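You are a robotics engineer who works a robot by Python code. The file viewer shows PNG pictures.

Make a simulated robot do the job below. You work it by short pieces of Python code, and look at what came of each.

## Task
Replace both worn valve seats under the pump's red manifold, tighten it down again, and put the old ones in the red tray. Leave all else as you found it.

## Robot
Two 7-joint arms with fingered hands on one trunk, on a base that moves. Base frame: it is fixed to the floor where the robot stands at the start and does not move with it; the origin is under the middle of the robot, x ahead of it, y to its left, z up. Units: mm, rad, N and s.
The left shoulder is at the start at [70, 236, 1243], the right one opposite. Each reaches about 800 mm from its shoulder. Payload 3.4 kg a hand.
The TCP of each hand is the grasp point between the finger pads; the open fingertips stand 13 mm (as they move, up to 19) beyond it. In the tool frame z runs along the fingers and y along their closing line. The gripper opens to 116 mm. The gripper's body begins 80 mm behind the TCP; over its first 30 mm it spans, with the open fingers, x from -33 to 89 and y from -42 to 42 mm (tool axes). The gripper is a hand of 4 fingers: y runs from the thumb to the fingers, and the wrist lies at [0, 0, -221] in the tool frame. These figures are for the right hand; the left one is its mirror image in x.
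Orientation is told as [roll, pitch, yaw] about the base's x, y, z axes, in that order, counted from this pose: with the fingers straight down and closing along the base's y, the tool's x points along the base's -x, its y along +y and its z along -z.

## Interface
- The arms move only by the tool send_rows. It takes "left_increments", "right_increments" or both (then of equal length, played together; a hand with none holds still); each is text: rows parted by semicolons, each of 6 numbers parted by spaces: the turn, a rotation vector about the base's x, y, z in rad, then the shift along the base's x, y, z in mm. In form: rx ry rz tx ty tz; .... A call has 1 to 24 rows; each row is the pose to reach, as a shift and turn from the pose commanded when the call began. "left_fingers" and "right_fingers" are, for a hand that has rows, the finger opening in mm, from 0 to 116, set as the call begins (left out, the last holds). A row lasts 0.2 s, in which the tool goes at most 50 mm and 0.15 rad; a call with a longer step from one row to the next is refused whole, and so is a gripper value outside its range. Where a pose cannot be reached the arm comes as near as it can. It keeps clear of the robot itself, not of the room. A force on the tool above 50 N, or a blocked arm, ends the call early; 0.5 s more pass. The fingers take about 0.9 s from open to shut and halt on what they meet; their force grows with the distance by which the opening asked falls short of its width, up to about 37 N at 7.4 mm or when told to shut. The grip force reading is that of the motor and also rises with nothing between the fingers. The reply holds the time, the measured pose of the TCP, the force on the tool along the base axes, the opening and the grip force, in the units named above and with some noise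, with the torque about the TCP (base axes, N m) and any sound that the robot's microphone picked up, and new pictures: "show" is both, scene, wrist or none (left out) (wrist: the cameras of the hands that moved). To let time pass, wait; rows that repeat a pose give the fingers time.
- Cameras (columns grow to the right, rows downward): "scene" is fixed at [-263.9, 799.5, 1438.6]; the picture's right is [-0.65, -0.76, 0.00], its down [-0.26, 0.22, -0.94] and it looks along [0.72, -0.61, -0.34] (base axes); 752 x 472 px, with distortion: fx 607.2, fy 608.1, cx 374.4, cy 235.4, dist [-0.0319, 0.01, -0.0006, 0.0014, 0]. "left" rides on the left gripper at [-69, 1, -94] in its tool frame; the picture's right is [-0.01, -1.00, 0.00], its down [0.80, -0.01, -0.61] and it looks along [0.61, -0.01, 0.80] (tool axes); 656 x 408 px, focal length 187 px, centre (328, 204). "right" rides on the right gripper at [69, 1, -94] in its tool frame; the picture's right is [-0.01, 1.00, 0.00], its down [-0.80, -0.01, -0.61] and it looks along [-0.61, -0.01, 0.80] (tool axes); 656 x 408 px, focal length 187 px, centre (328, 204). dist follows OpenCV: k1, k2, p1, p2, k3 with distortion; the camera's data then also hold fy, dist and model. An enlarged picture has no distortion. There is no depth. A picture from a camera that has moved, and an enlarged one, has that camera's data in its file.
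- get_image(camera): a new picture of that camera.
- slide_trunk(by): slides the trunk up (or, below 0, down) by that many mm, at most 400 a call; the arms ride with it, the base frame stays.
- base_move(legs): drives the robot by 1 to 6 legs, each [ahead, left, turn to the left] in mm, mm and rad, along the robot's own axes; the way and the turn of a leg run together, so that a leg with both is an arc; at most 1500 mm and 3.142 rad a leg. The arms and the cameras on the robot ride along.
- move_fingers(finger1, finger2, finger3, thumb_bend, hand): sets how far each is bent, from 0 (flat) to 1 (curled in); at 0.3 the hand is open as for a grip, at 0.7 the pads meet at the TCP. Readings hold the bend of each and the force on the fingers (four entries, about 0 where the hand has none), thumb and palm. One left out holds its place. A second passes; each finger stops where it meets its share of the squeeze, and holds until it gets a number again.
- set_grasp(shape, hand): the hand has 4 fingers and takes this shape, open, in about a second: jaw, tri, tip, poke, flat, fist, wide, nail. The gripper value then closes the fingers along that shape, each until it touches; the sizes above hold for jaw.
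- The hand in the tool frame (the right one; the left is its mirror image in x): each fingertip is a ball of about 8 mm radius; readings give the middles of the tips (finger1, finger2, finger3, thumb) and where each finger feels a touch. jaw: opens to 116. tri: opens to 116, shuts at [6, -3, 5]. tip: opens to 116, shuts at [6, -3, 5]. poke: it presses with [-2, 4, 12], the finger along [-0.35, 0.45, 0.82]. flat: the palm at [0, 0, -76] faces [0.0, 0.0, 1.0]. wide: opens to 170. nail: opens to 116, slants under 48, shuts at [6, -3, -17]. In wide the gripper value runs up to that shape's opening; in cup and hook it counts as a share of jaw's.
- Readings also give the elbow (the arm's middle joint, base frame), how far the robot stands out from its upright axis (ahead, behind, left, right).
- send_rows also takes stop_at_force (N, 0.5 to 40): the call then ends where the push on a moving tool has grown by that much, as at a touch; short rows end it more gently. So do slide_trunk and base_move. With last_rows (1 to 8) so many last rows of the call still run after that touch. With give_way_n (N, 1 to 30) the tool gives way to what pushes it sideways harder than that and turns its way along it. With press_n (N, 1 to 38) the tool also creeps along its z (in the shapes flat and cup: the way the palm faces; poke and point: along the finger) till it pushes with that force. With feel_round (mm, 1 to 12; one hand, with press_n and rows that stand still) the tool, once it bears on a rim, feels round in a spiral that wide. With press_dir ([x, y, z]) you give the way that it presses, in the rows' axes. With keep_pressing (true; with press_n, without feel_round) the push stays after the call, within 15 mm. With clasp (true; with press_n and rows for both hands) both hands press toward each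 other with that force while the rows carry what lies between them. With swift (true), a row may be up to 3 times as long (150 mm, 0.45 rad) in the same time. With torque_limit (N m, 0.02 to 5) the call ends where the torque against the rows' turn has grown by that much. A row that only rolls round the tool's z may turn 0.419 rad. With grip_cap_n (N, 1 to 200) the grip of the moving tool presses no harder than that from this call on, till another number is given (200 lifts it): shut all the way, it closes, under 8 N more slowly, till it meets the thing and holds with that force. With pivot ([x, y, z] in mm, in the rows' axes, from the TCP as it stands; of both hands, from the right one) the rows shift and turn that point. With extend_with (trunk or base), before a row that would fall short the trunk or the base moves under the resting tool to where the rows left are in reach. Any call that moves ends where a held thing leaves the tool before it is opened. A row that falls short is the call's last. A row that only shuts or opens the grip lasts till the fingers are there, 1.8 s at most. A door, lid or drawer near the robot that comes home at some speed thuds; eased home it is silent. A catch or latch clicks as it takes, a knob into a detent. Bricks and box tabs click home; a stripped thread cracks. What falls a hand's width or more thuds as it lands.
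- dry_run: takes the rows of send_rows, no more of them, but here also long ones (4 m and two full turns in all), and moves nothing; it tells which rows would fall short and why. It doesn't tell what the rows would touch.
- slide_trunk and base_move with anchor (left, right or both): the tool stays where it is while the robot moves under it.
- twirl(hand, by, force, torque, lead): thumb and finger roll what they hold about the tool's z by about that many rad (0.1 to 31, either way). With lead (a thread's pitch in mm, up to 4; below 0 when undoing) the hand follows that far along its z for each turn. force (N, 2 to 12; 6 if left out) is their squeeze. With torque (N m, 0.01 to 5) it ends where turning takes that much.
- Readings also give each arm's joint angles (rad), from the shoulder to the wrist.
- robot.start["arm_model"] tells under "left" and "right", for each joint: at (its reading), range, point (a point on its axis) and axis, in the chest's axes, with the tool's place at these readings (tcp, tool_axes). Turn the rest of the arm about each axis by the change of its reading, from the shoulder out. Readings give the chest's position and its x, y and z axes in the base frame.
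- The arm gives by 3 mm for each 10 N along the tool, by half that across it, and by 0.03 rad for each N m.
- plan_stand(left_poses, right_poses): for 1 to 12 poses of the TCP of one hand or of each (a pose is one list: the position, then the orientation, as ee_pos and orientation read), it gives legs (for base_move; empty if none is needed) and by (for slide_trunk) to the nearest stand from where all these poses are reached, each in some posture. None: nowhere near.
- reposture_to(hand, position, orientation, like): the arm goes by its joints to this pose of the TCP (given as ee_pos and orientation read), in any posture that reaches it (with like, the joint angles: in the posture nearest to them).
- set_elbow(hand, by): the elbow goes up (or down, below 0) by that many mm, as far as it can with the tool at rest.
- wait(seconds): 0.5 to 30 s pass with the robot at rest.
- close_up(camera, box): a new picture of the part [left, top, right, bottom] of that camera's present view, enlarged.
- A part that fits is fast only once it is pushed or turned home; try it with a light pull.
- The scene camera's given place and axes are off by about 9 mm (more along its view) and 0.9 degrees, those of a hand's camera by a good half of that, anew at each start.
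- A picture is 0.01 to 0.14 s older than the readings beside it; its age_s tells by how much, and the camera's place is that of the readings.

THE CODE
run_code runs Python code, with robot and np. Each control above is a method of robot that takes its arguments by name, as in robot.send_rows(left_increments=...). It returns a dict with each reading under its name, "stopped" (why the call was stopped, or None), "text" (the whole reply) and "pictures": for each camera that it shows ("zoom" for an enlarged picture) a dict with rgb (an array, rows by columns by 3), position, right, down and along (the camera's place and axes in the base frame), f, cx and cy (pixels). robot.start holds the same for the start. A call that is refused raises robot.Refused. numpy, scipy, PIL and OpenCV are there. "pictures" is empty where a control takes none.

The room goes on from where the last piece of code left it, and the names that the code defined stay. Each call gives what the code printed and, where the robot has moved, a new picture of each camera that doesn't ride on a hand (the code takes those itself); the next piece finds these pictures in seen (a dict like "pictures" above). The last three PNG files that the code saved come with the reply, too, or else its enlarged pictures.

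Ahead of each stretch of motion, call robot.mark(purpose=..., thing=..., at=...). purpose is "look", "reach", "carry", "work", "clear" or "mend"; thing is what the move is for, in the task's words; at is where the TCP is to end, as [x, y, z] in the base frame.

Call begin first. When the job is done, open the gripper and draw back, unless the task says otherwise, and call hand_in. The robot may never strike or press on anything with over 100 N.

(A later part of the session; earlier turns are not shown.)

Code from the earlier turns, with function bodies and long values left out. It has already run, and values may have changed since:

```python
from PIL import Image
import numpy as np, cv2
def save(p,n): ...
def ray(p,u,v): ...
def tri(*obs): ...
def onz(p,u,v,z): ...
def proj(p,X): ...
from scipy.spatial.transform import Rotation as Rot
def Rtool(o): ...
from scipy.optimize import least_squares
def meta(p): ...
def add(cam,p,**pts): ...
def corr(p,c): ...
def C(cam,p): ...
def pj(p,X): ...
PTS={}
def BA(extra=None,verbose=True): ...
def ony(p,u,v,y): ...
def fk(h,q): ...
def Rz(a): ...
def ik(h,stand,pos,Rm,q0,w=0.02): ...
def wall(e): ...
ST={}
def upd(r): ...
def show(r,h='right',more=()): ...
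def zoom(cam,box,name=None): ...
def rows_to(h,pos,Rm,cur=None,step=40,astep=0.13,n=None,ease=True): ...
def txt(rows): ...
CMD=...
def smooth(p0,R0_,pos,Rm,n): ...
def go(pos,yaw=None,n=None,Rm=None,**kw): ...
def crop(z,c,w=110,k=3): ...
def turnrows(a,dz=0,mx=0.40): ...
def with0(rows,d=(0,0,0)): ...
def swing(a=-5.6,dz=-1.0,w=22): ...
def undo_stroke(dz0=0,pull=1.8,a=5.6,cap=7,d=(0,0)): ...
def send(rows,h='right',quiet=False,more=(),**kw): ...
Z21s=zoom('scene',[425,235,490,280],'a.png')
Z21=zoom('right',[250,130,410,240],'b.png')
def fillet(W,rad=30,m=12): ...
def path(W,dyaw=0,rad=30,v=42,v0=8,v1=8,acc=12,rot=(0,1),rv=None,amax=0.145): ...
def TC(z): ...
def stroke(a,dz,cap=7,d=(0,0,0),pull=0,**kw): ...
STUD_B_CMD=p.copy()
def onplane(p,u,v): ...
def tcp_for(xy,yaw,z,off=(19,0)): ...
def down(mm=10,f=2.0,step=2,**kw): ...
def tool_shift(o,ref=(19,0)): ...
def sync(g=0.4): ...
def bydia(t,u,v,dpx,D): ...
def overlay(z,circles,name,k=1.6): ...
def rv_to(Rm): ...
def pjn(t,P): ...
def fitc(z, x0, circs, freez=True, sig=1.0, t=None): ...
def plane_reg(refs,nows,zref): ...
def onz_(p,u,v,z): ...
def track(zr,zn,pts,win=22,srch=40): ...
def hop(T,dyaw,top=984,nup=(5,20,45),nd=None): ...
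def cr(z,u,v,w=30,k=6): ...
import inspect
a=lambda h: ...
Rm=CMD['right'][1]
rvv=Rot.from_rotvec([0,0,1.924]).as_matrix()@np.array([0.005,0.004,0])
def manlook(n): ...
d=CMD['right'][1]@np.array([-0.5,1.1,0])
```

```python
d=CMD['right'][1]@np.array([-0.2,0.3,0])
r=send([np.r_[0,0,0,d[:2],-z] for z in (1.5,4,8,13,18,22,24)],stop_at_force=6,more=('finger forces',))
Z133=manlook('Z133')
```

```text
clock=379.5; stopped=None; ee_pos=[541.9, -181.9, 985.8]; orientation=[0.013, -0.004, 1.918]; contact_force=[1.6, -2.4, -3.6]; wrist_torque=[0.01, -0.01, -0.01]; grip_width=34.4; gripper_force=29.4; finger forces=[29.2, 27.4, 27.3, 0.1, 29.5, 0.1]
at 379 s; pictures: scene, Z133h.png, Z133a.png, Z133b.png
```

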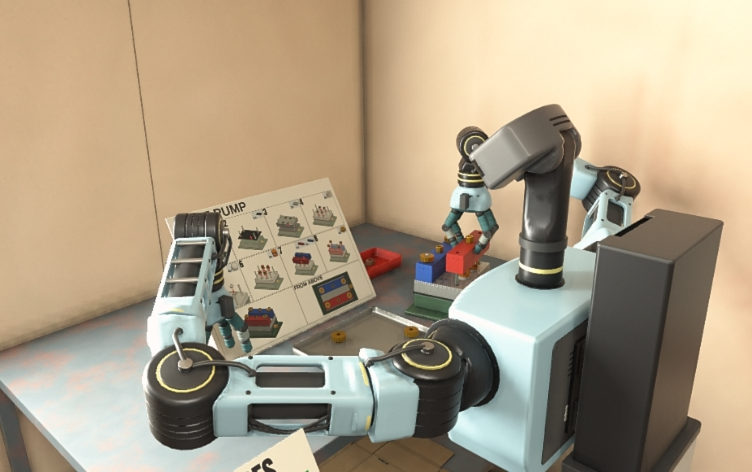

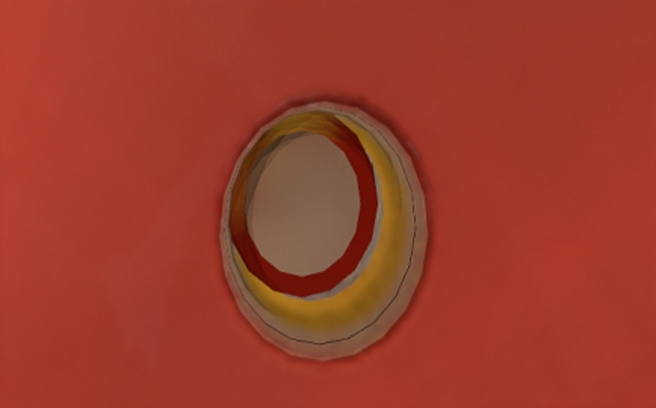

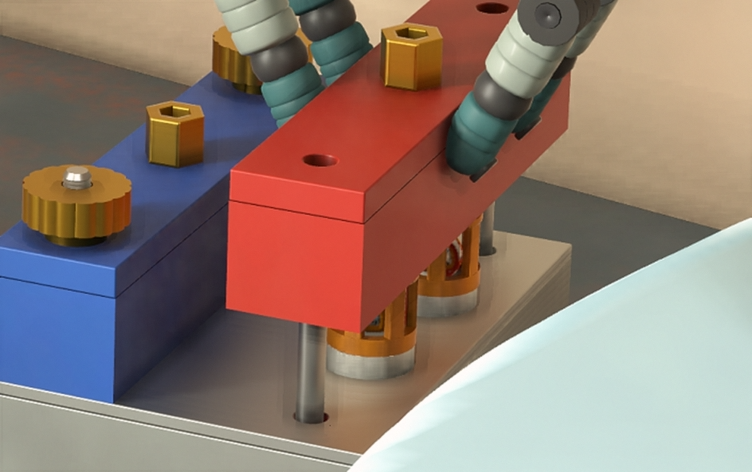

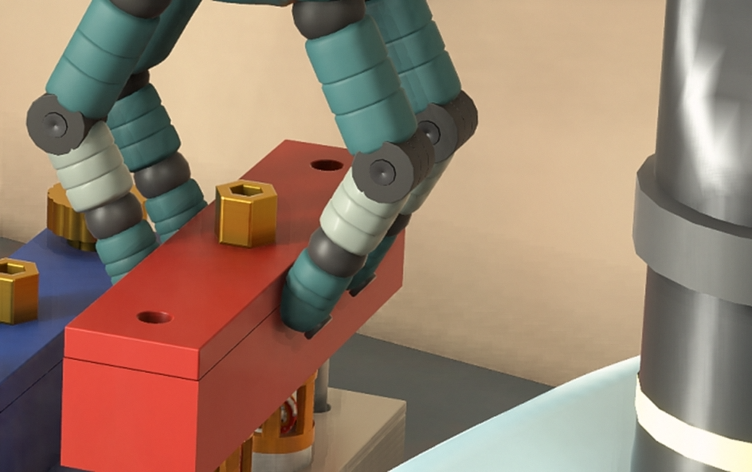

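```python
d=np.array([0.3,-0.45])
r=send([np.r_[0,0,0,d[:2],-z] for z in (2,4.5,7,11,16,21,26,30,33,35,37)],stop_at_force=7,more=('finger forces',))
Z134=manlook('Z134')
```

```text
clock=382.0; stopped=None; ee_pos=[542.2, -183.1, 950.1]; orientation=[0.012, -0.007, 1.921]; contact_force=[-1.0, 0.5, 2.3]; wrist_torque=[0.06, 0.0, 0.04]; grip_width=34.4; gripper_force=30.2; finger forces=[29.4, 28.5, 28.0, 0.0, 29.7, 0.0]
at 382 s; pictures: scene, Z134h.png, Z134a.png, Z134b.png
```

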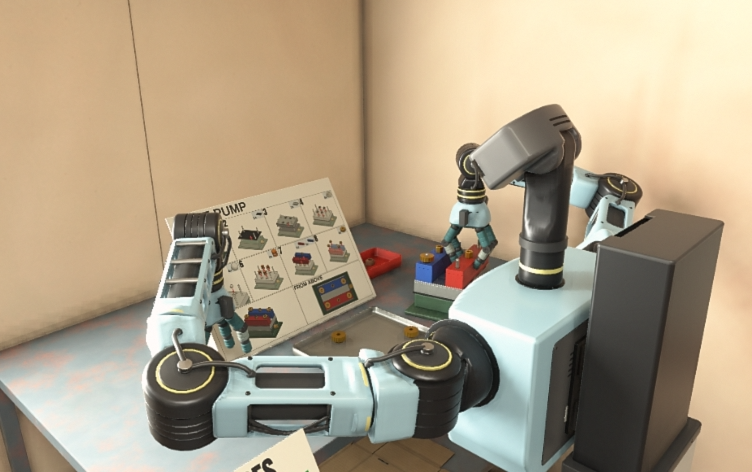

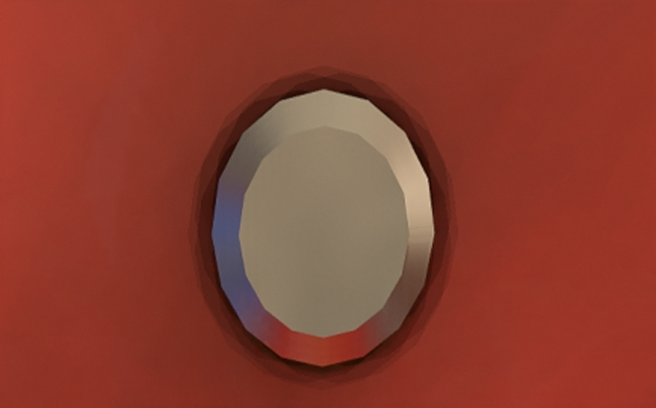

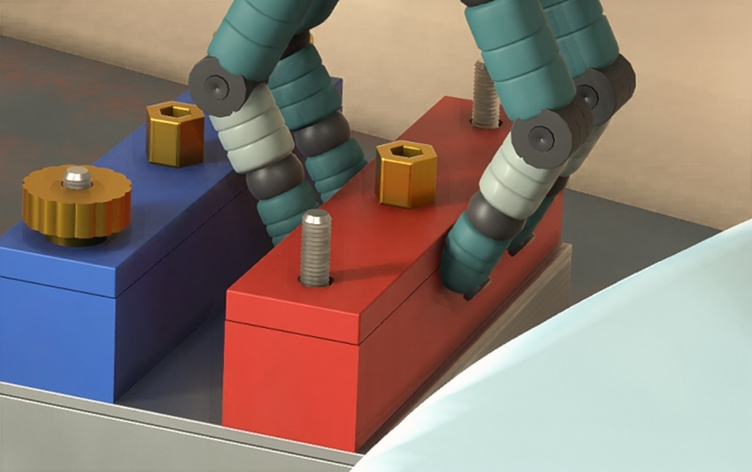

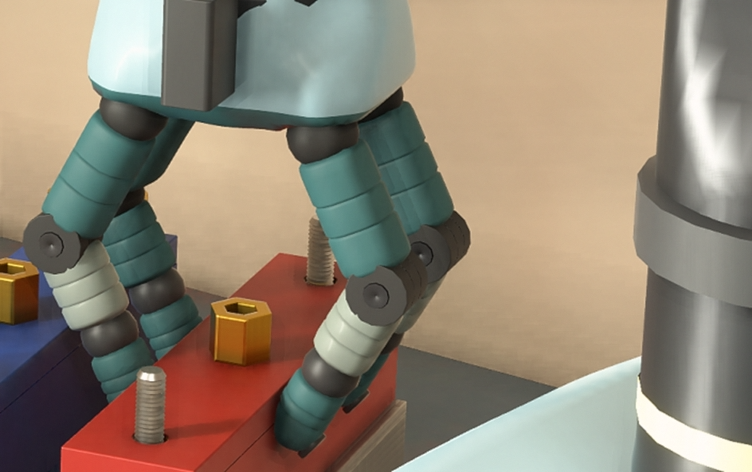

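```python
robot.mark(purpose='clear',thing='red manifold',at=[542.5,-182,1008])
r=send([np.zeros(6),np.zeros(6)]+[np.r_[0,0,0,0,0,z] for z in (3,14,34,52)],right_fingers=47,more=('finger forces',))
Z135s=zoom('scene',[410,235,500,320],'Z135s.png')
Z135t=zoom('scene',[300,300,440,365],'Z135t.png')
Z135b=zoom('scene',[190,175,380,345],'Z135b.png')
```

```text
clock=384.9; stopped=None; ee_pos=[540.7, -181.7, 1001.3]; orientation=[0.007, -0.001, 1.918]; contact_force=[0.2, 0.5, 0.1]; wrist_torque=[0.0, 0.01, 0.01]; grip_width=46.8; gripper_force=0.1; finger forces=[0.0, 0.0, 0.0, 0.0, 0.0, 0.0]
at 385 s; pictures: scene, Z135s.png, Z135t.png, Z135b.png
```

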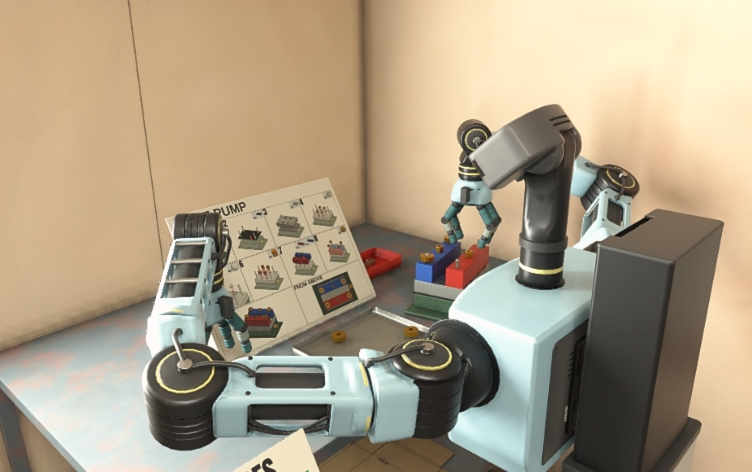

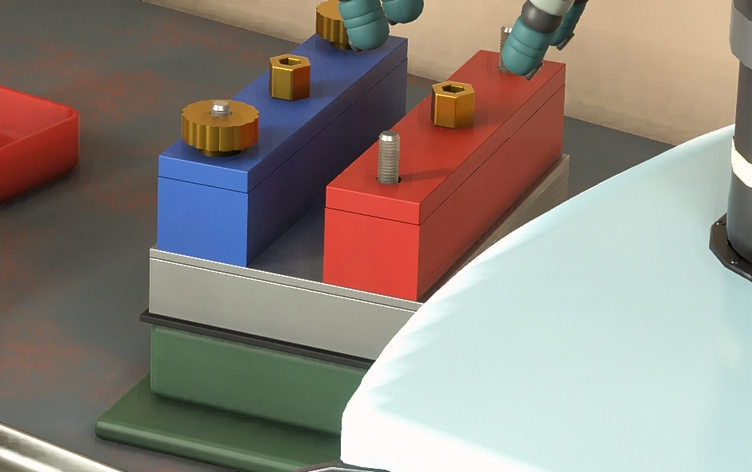

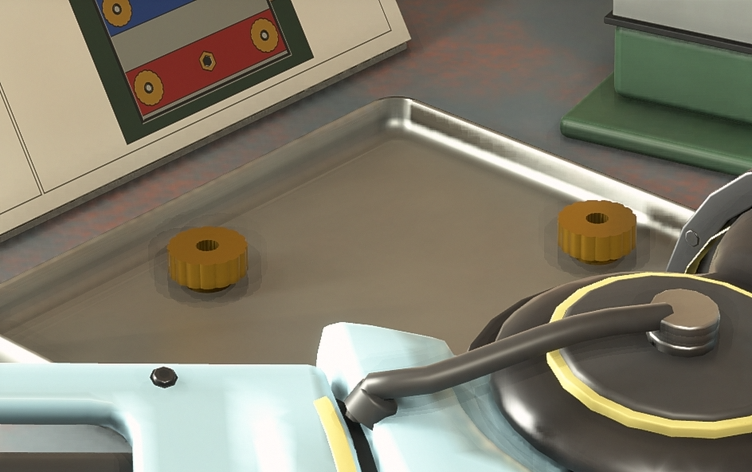

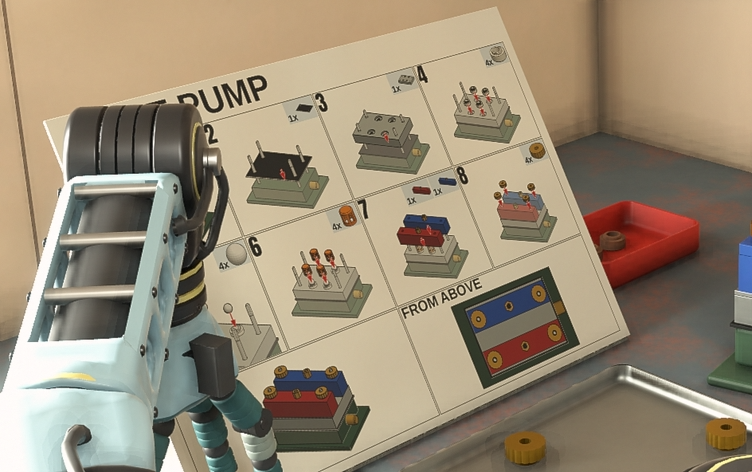

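```python
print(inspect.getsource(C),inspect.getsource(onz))
c=C('scene',Z135t)
for z in (854,855,856): print(z,onz(c,597,217,z).round(1),onz(c,207,245,z).round(1))
for z in (850,): print([onz(c,u,v,z).round(1) for u,v in ((420,101),(690,209),(370,101),(0,285))])
c=C('scene',Z135s);print(onz(c,389,134,970).round(1),onz(c,220,103,970).round(1))
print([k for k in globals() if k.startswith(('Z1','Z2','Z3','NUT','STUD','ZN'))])
print(STUD_B_CMD, ST.get('right_joint_angles'), [k for k in ST if 'joint' in k])
```

```text
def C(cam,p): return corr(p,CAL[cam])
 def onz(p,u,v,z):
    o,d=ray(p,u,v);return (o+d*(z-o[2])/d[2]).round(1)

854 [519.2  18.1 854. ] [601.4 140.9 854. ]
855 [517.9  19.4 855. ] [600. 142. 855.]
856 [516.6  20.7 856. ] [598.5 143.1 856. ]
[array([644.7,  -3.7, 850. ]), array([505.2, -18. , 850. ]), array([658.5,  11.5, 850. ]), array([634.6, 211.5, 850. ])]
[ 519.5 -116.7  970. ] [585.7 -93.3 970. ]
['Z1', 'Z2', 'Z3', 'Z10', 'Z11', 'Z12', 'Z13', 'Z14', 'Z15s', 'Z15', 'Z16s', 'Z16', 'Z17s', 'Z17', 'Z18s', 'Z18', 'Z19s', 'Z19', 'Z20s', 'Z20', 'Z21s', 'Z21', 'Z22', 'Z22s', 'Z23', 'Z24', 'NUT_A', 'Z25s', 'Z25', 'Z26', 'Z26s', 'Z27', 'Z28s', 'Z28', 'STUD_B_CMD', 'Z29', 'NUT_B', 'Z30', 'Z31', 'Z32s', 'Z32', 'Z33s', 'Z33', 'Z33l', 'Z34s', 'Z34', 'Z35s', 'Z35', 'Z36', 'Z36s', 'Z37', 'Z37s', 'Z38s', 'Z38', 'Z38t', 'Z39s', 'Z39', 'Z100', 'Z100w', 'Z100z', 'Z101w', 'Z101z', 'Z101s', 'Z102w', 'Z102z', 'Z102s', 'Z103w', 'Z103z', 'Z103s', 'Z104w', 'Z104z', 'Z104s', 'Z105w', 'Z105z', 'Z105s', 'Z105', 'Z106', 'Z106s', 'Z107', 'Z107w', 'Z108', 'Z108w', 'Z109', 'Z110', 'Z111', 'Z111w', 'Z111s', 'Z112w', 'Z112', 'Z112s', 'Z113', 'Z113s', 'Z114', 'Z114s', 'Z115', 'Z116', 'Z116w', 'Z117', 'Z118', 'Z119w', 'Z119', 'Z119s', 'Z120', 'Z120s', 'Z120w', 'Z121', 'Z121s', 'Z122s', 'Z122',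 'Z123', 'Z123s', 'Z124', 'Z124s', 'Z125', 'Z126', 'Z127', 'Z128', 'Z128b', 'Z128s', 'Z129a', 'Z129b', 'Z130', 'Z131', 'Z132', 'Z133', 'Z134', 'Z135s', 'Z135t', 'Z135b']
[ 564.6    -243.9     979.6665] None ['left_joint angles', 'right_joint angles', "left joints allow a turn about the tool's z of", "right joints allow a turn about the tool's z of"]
at 385 s; pictures: none, as the robot has not moved
```

```python
p=CMD['right'][0]
robot.mark(purpose='reach',thing='thumb nut',at=[518.5,18.7,859])
W=[np.r_[p[:2]+[-2,14],1020],np.r_[518.5,18.7,1020],np.r_[518.5,18.7,884]]
rw=path(W,rv=rv_to(Rtool([0,0,1.67])),rad=45,v0=16,v1=9,rot=(0.1,0.7))
print(np.round([np.r_[a[2],a[3:]+p] for a in rw],2))
dr=robot.dry_run(right_increments=txt(rw))['text'];print(dr[:300])
if dr.startswith('every row'):
    r=send(rw,right_fingers=23,more=('joint angles','elbow'))
    Z136=zoom('right',[250,130,410,240],'Z136.png');Z136w=zoom('right',[100,0,560,280],'Z136w.png')
```

```text
[[  -0.    542.17 -171.74 1009.65]
 [  -0.03  539.11 -147.91 1018.12]
 [  -0.07  534.6  -111.62 1020.  ]
 [  -0.11  529.88  -73.4  1020.  ]
 [  -0.15  525.16  -35.19 1020.  ]
 [  -0.19  520.58    1.83 1013.2 ]
 [  -0.23  518.53   18.45  980.26]
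 [  -0.25  518.5    18.7   941.76]
 [  -0.25  518.5    18.7   911.5 ]
 [  -0.25  518.5    18.7   892.25]
 [  -0.25  518.5    18.7   884.  ]]
every row is in reach
right fingertips at the last pose, as now bent (base frame): [[487.0, -4.0, 880.0], [483.0, 34.0, 880.0], [546.0, 40.0, 881.0], [550.0, 2.0, 880.0]]
clock=387.6; stopped=None; ee_pos=[516.2, 19.5, 885.8]; orientation=[-0.004, 0.009, 1.664]; contact_force=[0.0, 0.1, -0.3]; wrist_torque=[0.0, -0.03, -0.02]; grip_width=24.2; gripper_force=0.0; joint angles=[2.213, 0.681, -1.962, 2.084, -1.131, 1.384, 1.257]; elbow=[420.1, -263.7, 1156.8]
at 388 s; pictures: scene, Z136.png, Z136w.png
```

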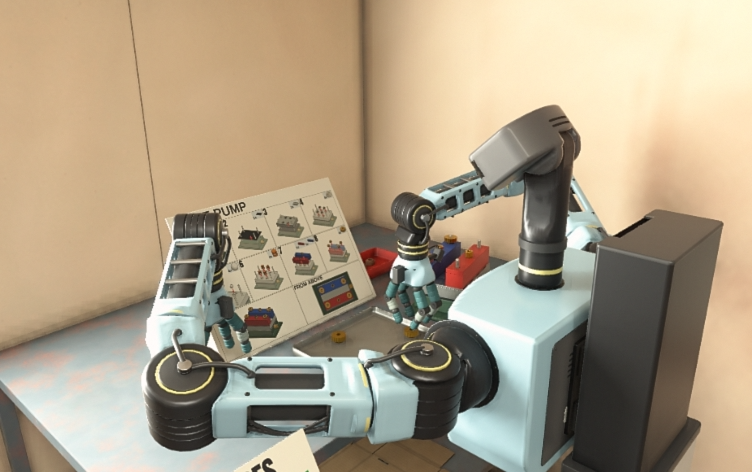

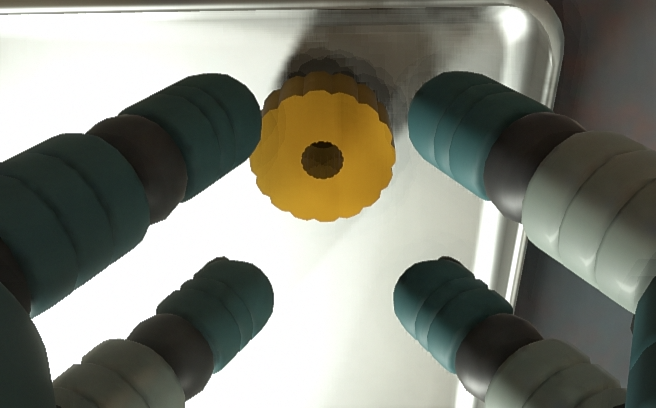

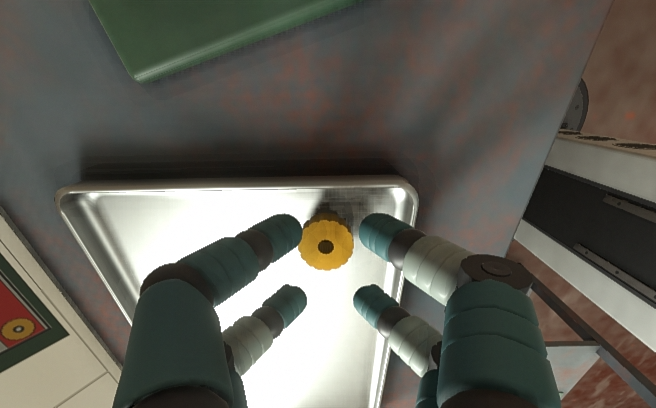

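```python
t=TC(Z136)
for zz in (29,30,31,32): print(zz,onz_(t,322.5,160,zz).round(2),(onz_(t,396,155,zz)-onz_(t,249,155,zz)).round(2))
for zz in (3,4,5): print('ref',zz,onz_(t,332.5,237.5,zz).round(2))
print([onz_(t,u,v,36).round(1) for u,v in ((330,8),(548,160),(525,250))])
Image.fromarray(Z22['rgb']).save('a.png');Image.fromarray(Z21['rgb']).save('b.png');Image.fromarray(Z21s['rgb']).save('c.png')
```

```text
29 [ 2.22 -1.85 29.  ] [-0.05 28.87  0.  ]
30 [ 1.68 -1.86 30.  ] [-0.05 29.1   0.  ]
31 [ 1.14 -1.86 31.  ] [-0.05 29.34  0.  ]
32 [ 0.61 -1.86 32.  ] [-0.05 29.58  0.  ]
ref 3 [ 1.56 -0.14  3.  ]
ref 4 [ 0.87 -0.12  4.  ]
ref 5 [ 0.18 -0.11  5.  ]
[array([29.4, -0.5, 36. ]), array([-1.6, 45.1, 36. ]), array([-24.7,  44.4,  36. ])]
at 388 s; pictures: a.png, b.png, c.png
```

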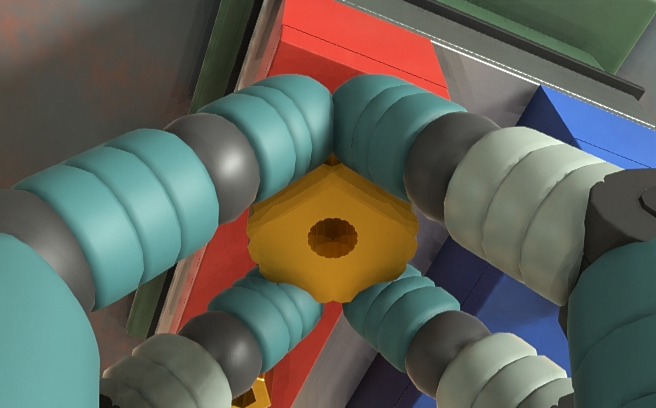

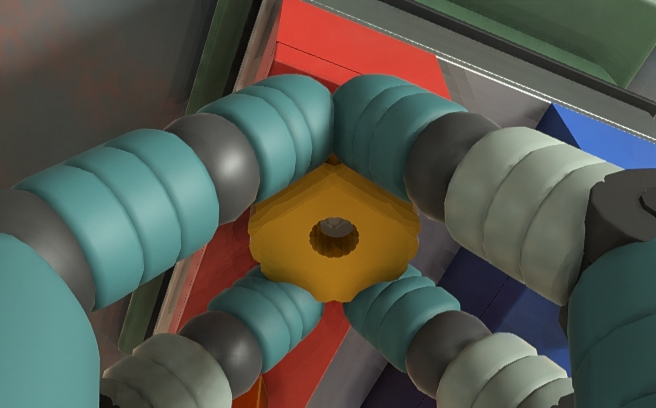

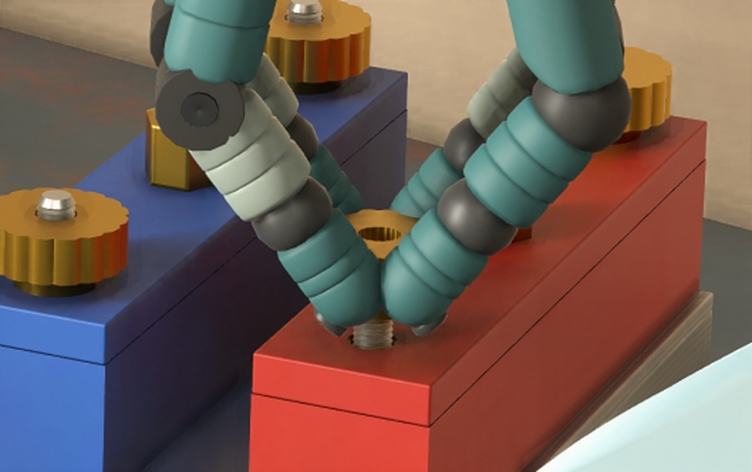

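```python
r=send([np.r_[0,0,0,0,-0.3,-z] for z in (5,13,20,24,25)],more=('finger forces',))
Z137=zoom('right',[250,130,410,240],'Z137.png')
```

```text
clock=388.8; stopped=None; ee_pos=[515.9, 19.2, 861.2]; orientation=[-0.004, 0.009, 1.664]; contact_force=[0.1, 0.3, 0.4]; wrist_torque=[0.03, 0.0, -0.02]; grip_width=24.2; gripper_force=0.0; finger forces=[0.0, 0.0, 0.0, 0.0, 0.1, 0.0]
at 389 s; pictures: scene, Z137.png
```

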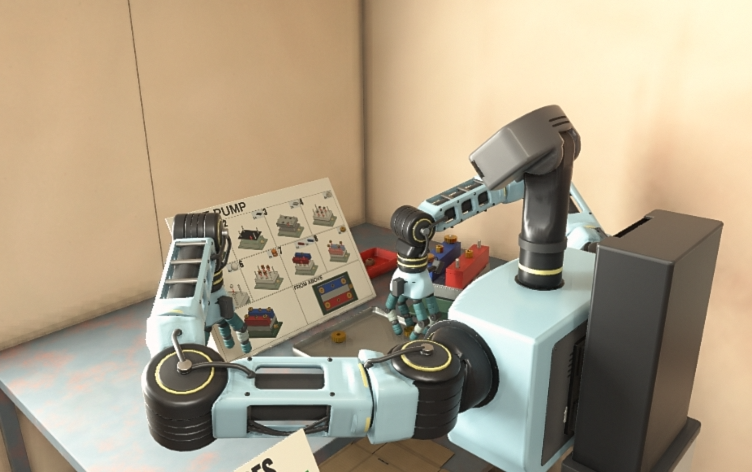

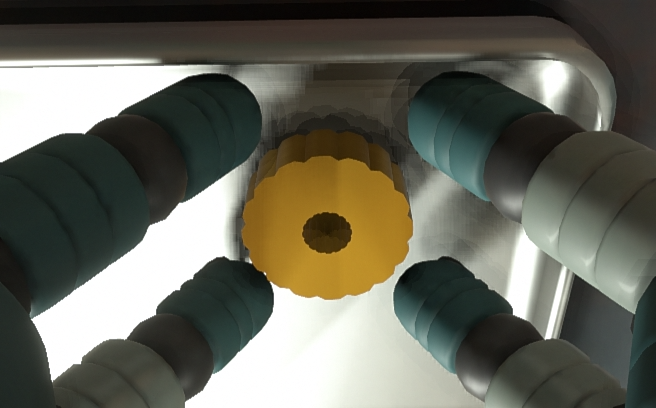

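```python
d=CMD['right'][1]@np.array([0,-0.6,0])
r=send([np.r_[0,0,0,d[:2],-1.3]]*8,right_fingers=0,grip_cap_n=4.5,more=('finger forces',))
Z138=zoom('right',[250,130,410,240],'Z138.png')
```

```text
clock=390.6; stopped=None; ee_pos=[516.2, 19.6, 858.5]; orientation=[-0.004, 0.009, 1.664]; contact_force=[0.0, -0.6, -0.5]; wrist_torque=[-0.01, -0.01, -0.01]; grip_width=4.4; gripper_force=4.4; finger forces=[4.0, 2.8, 4.2, 0.0, 2.5, 0.1]
at 391 s; pictures: scene, Z138.png
```

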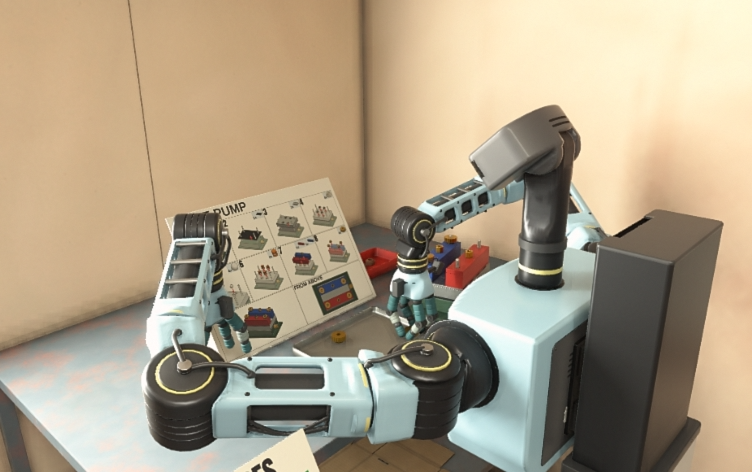

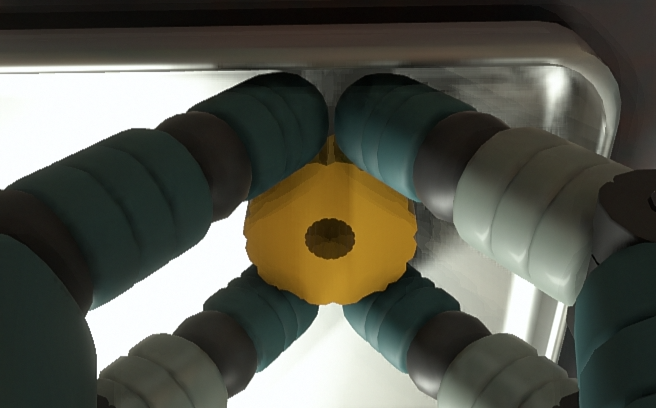

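```python
p=CMD['right'][0]
robot.mark(purpose='carry',thing='thumb nut',at=[519.3,-116.6,977])
W=[np.r_[p[:2],1022],np.r_[519.3,-116.6,1022],np.r_[519.3,-116.6,998]]
rw=path(W,dyaw=1.65,rad=40,v0=6,v1=5,acc=10,v=36,rot=(0.12,0.97))
print(np.round([np.r_[a[2],a[3:]+p] for a in rw],2))
dr=robot.dry_run(right_increments=txt(rw))['text'];print(dr[:300])
if dr.startswith('every row'):
    r=send(rw,more=('joint angles','elbow','finger forces'));print(r["right joints allow a turn about the tool's z of"])
    Z139=zoom('right',[250,130,410,240],'Z139.png');Z139w=zoom('right',[100,0,560,280],'Z139w.png');Z139s=zoom('scene',[435,225,485,275],'Z139s.png')
```

```text
[[   0.    519.1    18.46  862.4 ]
 [   0.04  519.1    18.46  874.92]
 [   0.18  519.1    18.46  895.28]
 [   0.32  519.1    18.46  923.46]
 [   0.46  519.1    18.46  951.64]
 [   0.6   519.1    18.46  979.82]
 [   0.74  519.11   12.39 1006.92]
 [   0.88  519.14  -10.9  1021.09]
 [   1.01  519.18  -39.03 1022.  ]
 [   1.15  519.23  -67.21 1022.  ]
 [   1.29  519.27  -94.53 1020.54]
 [   1.43  519.29 -111.99 1012.47]
 [   1.57  519.3  -116.47 1001.91]
 [   1.65  519.3  -116.6   998.  ]]
every row is in reach
right fingertips at the last pose, as now bent (base frame): [[538.0, -122.0, 995.0], [501.0, -130.0, 995.0], [497.0, -109.0, 995.0], [535.0, -105.0, 995.0]]
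clock=393.8; stopped=None; ee_pos=[517.7, -115.7, 999.1]; orientation=[-0.007, -0.003, -2.969]; contact_force=[-0.5, -0.5, -1.4]; wrist_torque=[0.0, -0.01, 0.01]; grip_width=4.2; gripper_force=3.9; joint angles=[2.189, 1.112, -1.614, 2.021, -1.082, 1.894, -0.67]; elbow=[360.4, -354.9, 1108.0]; finger forces=[4.4, 2.7, 4.4, 0.0, 2.7, 0.0]
[3.84, -2.269]
at 394 s; pictures: scene, Z139.png, Z139w.png, Z139s.png
```

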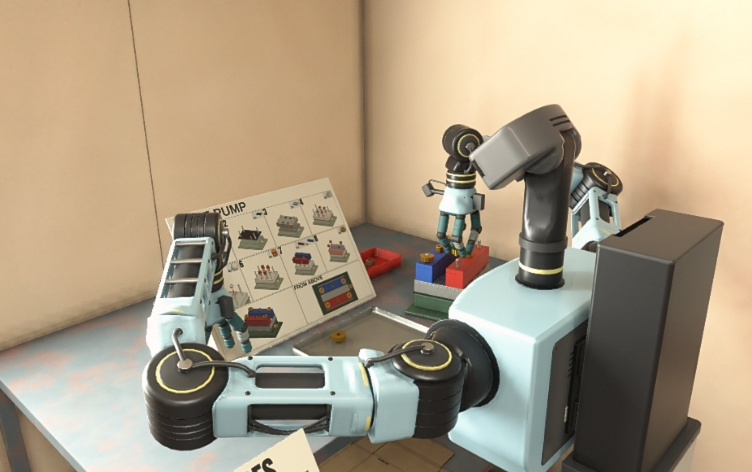

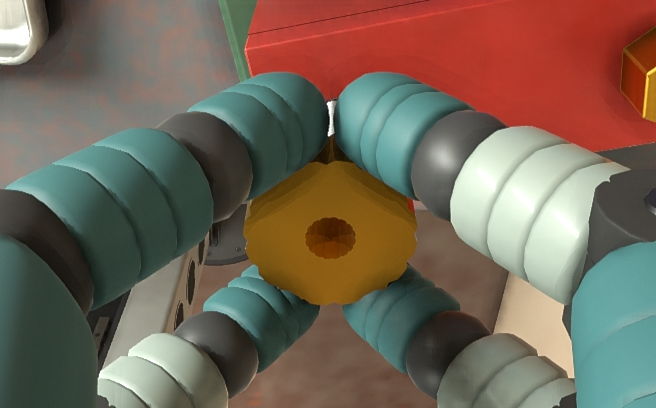

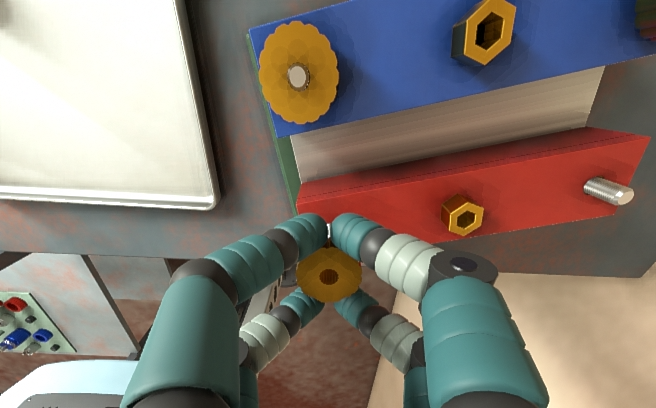

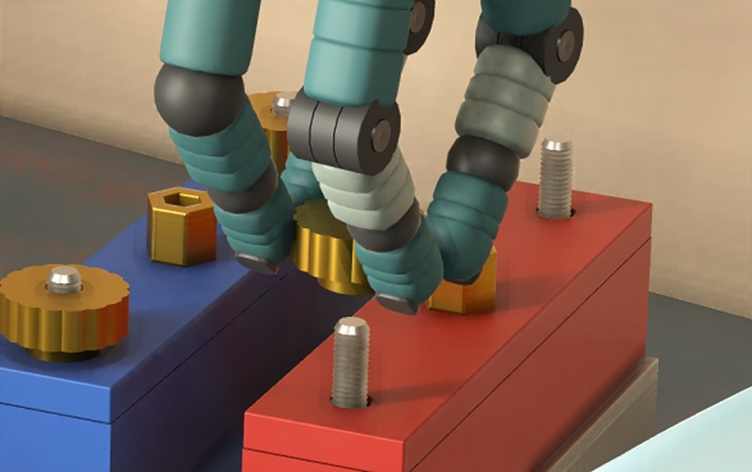

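```python
Z139a=zoom('right',[290,30,330,70],'Z139a.png');Z139b=zoom('right',[510,115,560,150],'Z139b.png');Z139c=zoom('scene',[448,245,470,267],'Z139c.png')
t=TC(Z139w)
for zz in (27,28,29,30,31):
    a=onz_(t,297.5,76,zz)[:2];b=onz_(t,626,196,zz)[:2];print(zz,a.round(1),b.round(1),np.linalg.norm(a-b).round(1),np.hypot(135,70))
```

```text
27 [ 70.6 -11.7] [ 28.4 131.8] 149.5 152.0690632574555
28 [ 70.6 -11.8] [ 28.1 132.9] 150.8 152.0690632574555
29 [ 70.6 -11.8] [ 27.8 134. ] 152.0 152.0690632574555
30 [ 70.6 -11.9] [ 27.4 135.1] 153.3 152.0690632574555
31 [ 70.7 -12. ] [ 27.1 136.2] 154.5 152.0690632574555
at 394 s; pictures: Z139a.png, Z139b.png, Z139c.png
```

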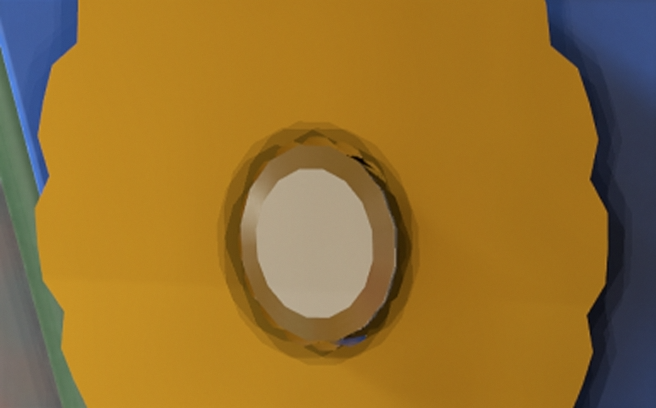

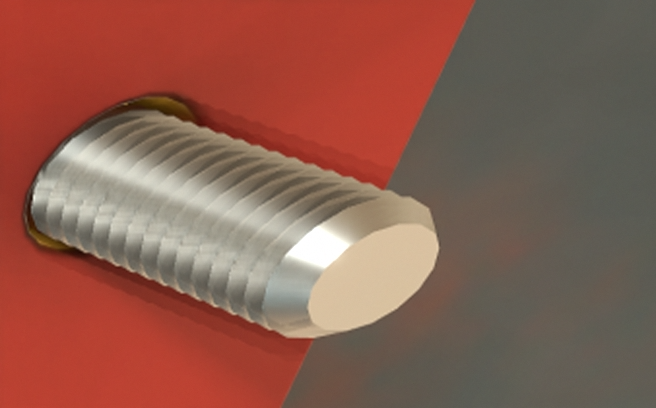

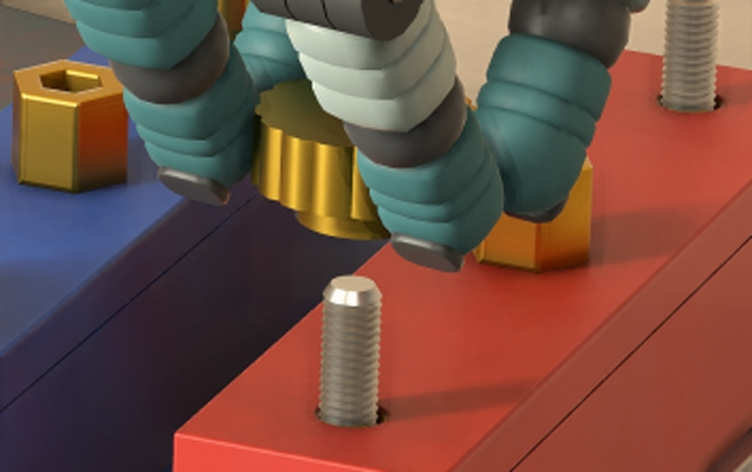

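```python
def studfrom(za,pa,zb,pb,zz,La=70.0,Lb=135.0,sgn=1):
    a=onz_(TC(za),*pa,zz)[:2];b=onz_(TC(zb),*pb,zz)[:2]
    def f(x):
        e=np.array([np.cos(x[2]),np.sin(x[2])]);n=sgn*np.array([-e[1],e[0]])
        return np.r_[x[:2]+La*e-a,x[:2]+Lb*n-b]
    s=least_squares(f,[0,0,np.arctan2(a[1],a[0])]);return s.x.round(3),s.fun.round(2)
for zz in (28,29,30): 
    for La in (69.5,70.2): print(zz,La,studfrom(Z139a,(315,243),Z139b,(373,277),zz,La))
t=TC(Z139)
for zz in (3.5,4,4.5,5): print(zz,onz_(t,330,238.5,zz).round(2),(onz_(t,417.5,238,zz)-onz_(t,244,238,zz)).round(2))
print(fitc(Z139,[0.5,-0.5,4.2],[(0,14.5,60,300),(0,4.2,0,360)],freez=False))
# stud seen between the front tips
print(onz_(t,330.5,102,29+19).round(1),onz_(t,330.5,136,29).round(1))
```

```text
28 69.5 (array([ 2.163,  0.937, -0.186]), array([ 0.06, -0.21, -0.06,  0.21]))
28 70.2 (array([ 1.574,  1.195, -0.191]), array([ 0.11, -0.36, -0.11,  0.36]))
29 69.5 (array([ 2.005,  1.451, -0.186]), array([-0.12,  0.39,  0.12, -0.39]))
29 70.2 (array([ 1.417,  1.708, -0.191]), array([-0.07,  0.23,  0.07, -0.23]))
30 69.5 (array([ 1.848,  1.964, -0.186]), array([-0.29,  0.98,  0.29, -0.98]))
30 70.2 (array([ 1.26 ,  2.222, -0.191]), array([-0.25,  0.83,  0.25, -0.83]))
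3.5 [ 1.01 -0.55  3.5 ] [-0.03 29.36  0.  ]
4 [ 0.67 -0.55  4.  ] [-0.03 29.51  0.  ]
4.5 [ 0.32 -0.54  4.5 ] [-0.03 29.66  0.  ]
5 [-0.02 -0.54  5.  ] [-0.03 29.81  0.  ]
[ 0.61 -0.57  4.2 ]
[ 6.  -0.1 48. ] [ 7.4 -0.3 29. ]
at 394 s; pictures: none, as the robot has not moved
```

```python
print({k:np.round(v,1) for k,v in PTS.items()})
pe=np.array(ST['right_ee_pos']);Re=Rtool(ST['right_orientation'])
def lv(z,u,v,zz):
    # point in a level frame through the TCP, base axes
    t=TC(z);o,d=ray(t,u,v);o=Re@o;d=Re@d;return (o+d*(-zz-o[2])/d[2])[:2]
nut=(Re@np.array([0.6,-0.55,20]))[:2];print('nut bottom',nut.round(2))
for zz in (28,29,30):
    a=lv(Z139a,315,243,zz);b=lv(Z139b,373,277,zz);b0=lv(Z139b,112,172,zz+19)
    c1=lv(Z139,246.5,48,zz+19);e1=lv(Z139w,650,136,zz+19)
    ang=np.arctan2(*(e1-c1)[::-1])
    n=np.array([np.cos(ang),np.sin(ang)]);e=np.array([-n[1],n[0]])
    print(zz,'a',a.round(1),'b',b.round(1),b0.round(1),'ab',np.linalg.norm(a-b).round(1),'len',np.linalg.norm(e1-c1).round(1),'ang',ang.round(3),'from blue',(a-70*e).round(2),'from B',(b-135*n).round(2),'corner',(c1-19*e+16.5*n).round(2))
```

```text
{'bA': array([584.9, -92.7, 969.5]), 'bB': array([ 631.3, -219.5,  968.3]), 'base1': array([602.2, -42.7, 843.2]), 'base2': array([473.1, -89.1, 844.7]), 'bbf': array([560.8, -83.3, 912. ]), 'bp': array([ 607.9, -155.8,  965.7]), 'btb': array([596.7, -70.3, 951. ]), 'btf': array([561.5, -83.1, 951.5]), 'n1': array([565.8,  87.7, 853.1]), 'n2': array([537.1, 169.6, 853.3]), 'rbb': array([530.6, -94.5, 911.6]), 'rbf': array([ 494.5, -106.9,  912. ]), 'rp': array([ 542.4, -179.9,  965.5]), 'rtb': array([531.2, -94.2, 950.8]), 'rtf': array([ 495.4, -107.2,  951. ]), 'sA': array([ 519.3, -116.9,  969.4]), 'sB': array([ 565.9, -243.7,  967.7])}
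nut bottom [0.41 0.77]
28 a [67.2 23.8] b [  49.8 -125.4] [  49.9 -126. ] ab 150.2 len 165.4 ang -1.209 from blue [ 1.74 -0.93] from B [2.05 0.89] corner [ 2.76 -1.63]
29 a [67.2 23.9] b [  49.6 -126.5] [  49.8 -127. ] ab 151.5 len 166.6 ang -1.209 from blue [ 1.74 -0.84] from B [ 1.9  -0.25] corner [ 2.39 -1.58]
30 a [67.2 24. ] b [  49.5 -127.7] [  49.7 -127.9] ab 152.7 len 167.8 ang -1.209 from blue [ 1.74 -0.75] from B [ 1.76 -1.38] corner [ 2.02 -1.52]
at 394 s; pictures: none, as the robot has not moved
```

```python
r=send([np.r_[0,0,0,0.9*k,-0.2*k,-z] for k,z in ((.7,2),(1,4.5),(1,5.5))],more=('finger forces',))
Z140a=zoom('right',[290,30,330,70],'Z140a.png');Z140b=zoom('right',[515,120,565,155],'Z140b.png');Z140c=zoom('scene',[448,245,470,267],'Z140c.png')
```

```text
clock=394.9; stopped=None; ee_pos=[518.4, -117.5, 993.7]; orientation=[-0.008, -0.001, -2.973]; contact_force=[0.8, -0.7, -0.2]; wrist_torque=[0.01, 0.0, 0.01]; grip_width=4.2; gripper_force=4.1; finger forces=[4.3, 2.7, 4.4, 0.1, 2.7, 0.0]
at 395 s; pictures: scene, Z140a.png, Z140b.png, Z140c.png
```

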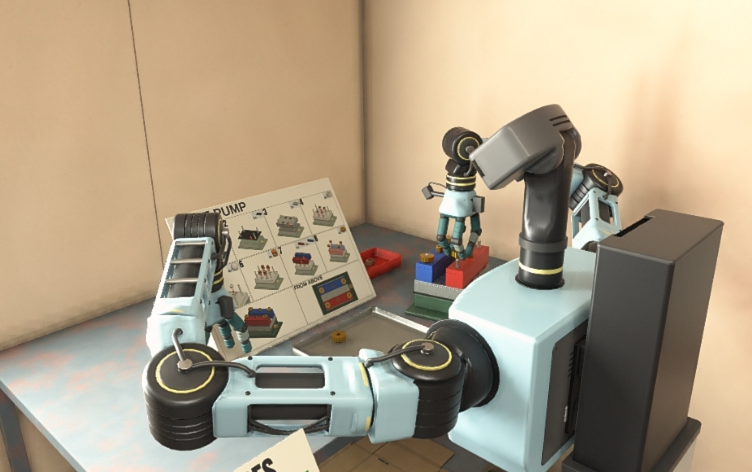

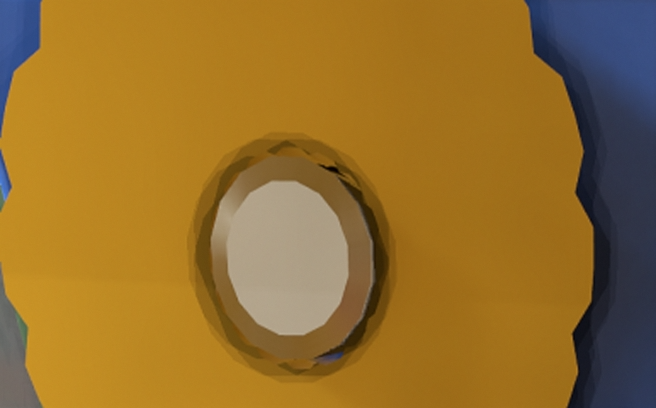

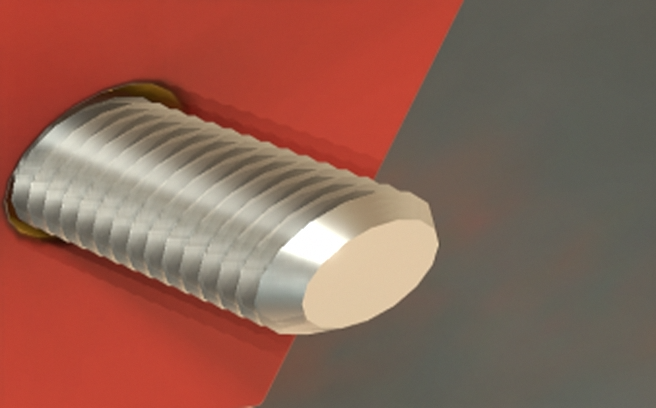

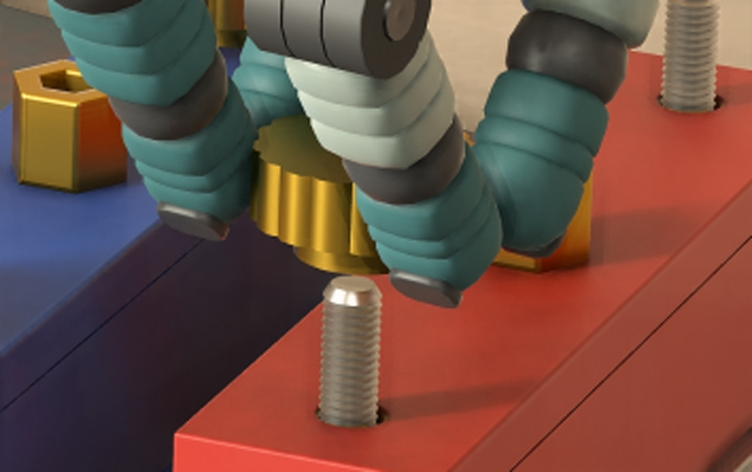

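```python
Re=Rtool(ST['right_orientation']);nut=(Re@np.array([0.6,-0.55,20]))[:2];print('nut bottom',nut.round(2))
for zz in (23,24,25):
    a=lv(Z140a,287.5,258,zz);b=lv(Z140b,370,273,zz)
    print(zz,np.linalg.norm(a-b).round(1),(a-[65.6,24.2]).round(2),(b-[46.6,-126.8]).round(2))
```

```text
nut bottom [0.45 0.8 ]
23 150.6 [0.97 0.17] [1.45 1.75]
24 151.9 [0.97 0.28] [1.29 0.57]
25 153.2 [0.96 0.38] [ 1.12 -0.61]
at 395 s; pictures: none, as the robot has not moved
```

```python
r=send([np.r_[0,0,0,0.5,0.45,-z] for z in (1,2.5,4,6,9,12,14,16,18,19.5)],stop_at_force=2.5,more=('finger forces',))
Z141=zoom('right',[250,130,410,240],'Z141.png');Z141c=zoom('scene',[448,245,470,267],'Z141c.png')
```

```text
clock=397.8; stopped=stopped in row 10 (right hand): the force on the tool changed by as much as was asked; the commanded pose now lies on the row's line, as far along as the tool got; ee_pos=[520.0, -116.3, 974.9]; orientation=[-0.008, -0.001, -2.973]; contact_force=[0.4, -1.9, -0.7]; wrist_torque=[-0.01, -0.01, 0.01]; grip_width=4.2; gripper_force=4.3; finger forces=[5.0, 4.1, 4.8, 0.0, 2.4, 0.0]
   >> ["stopped in row 10 (right hand): the force on the tool changed by as much as was asked; the commanded pose now lies on the row's line, as far along as the tool got"]
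at 398 s; pictures: scene, Z141.png, Z141c.png
```

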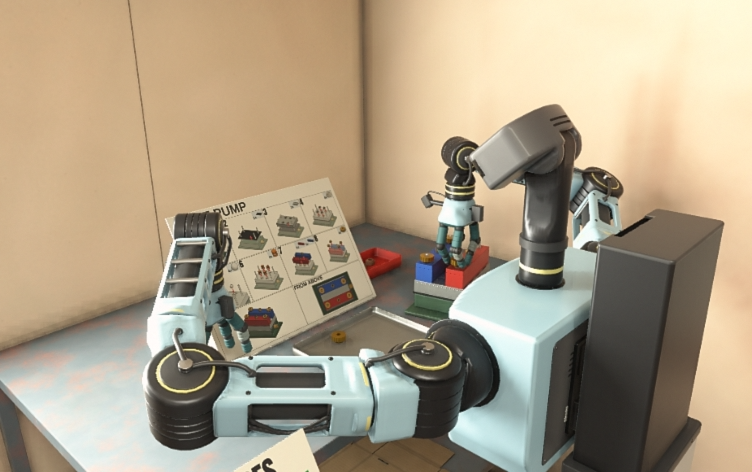

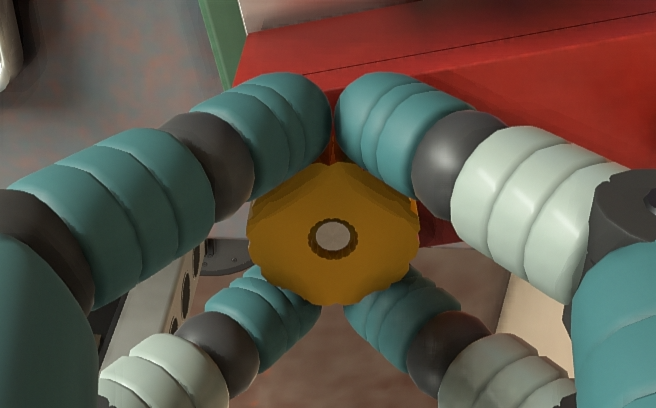

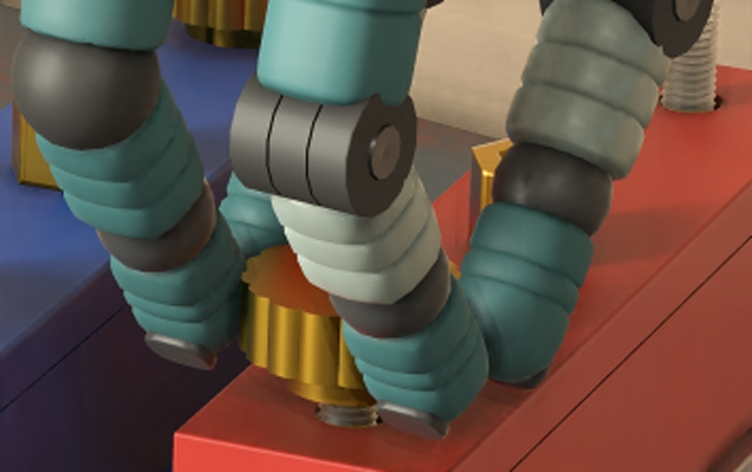

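```python
robot.mark(purpose='work',thing='thumb nut',at=[519.6,-116.7,970.3])
r=stroke(-3.45,-0.9,cap=5.5,d=(0,-0.4,0),torque_limit=0.25)
print(r['right_joint angles'],r["right joints allow a turn about the tool's z of"],r['text'][-200:])
Z142=zoom('right',[250,130,410,240],'Z142.png');Z142c=zoom('scene',[448,245,470,267],'Z142c.png')
```

```text
400 None z 974.0 [518.5, -116.1, 973.4] -0.137 F [-4.1, 0.5, -1.3] T 0.03 [7.3, 3.4, 5.3, 0.1, 4.2, 0.0] [347.2, -353.4, 1130.9]
[2.388, 1.108, -1.915, 2.065, -1.07, 1.763, 2.737] [0.349, -5.76]  heading: [130.0, 94.0, 0.085]
stands out: [562.0, 263.0, 527.0, 539.0]
chest position: [128.2, 96.6, 1027.6]
chest axes: [[0.9961, 0.0879, -0.0018], [-0.0879, 0.9961, -0.0001], [0.0018, 0.0002, 1.0]]
at 400 s; pictures: scene, Z142.png, Z142c.png
```

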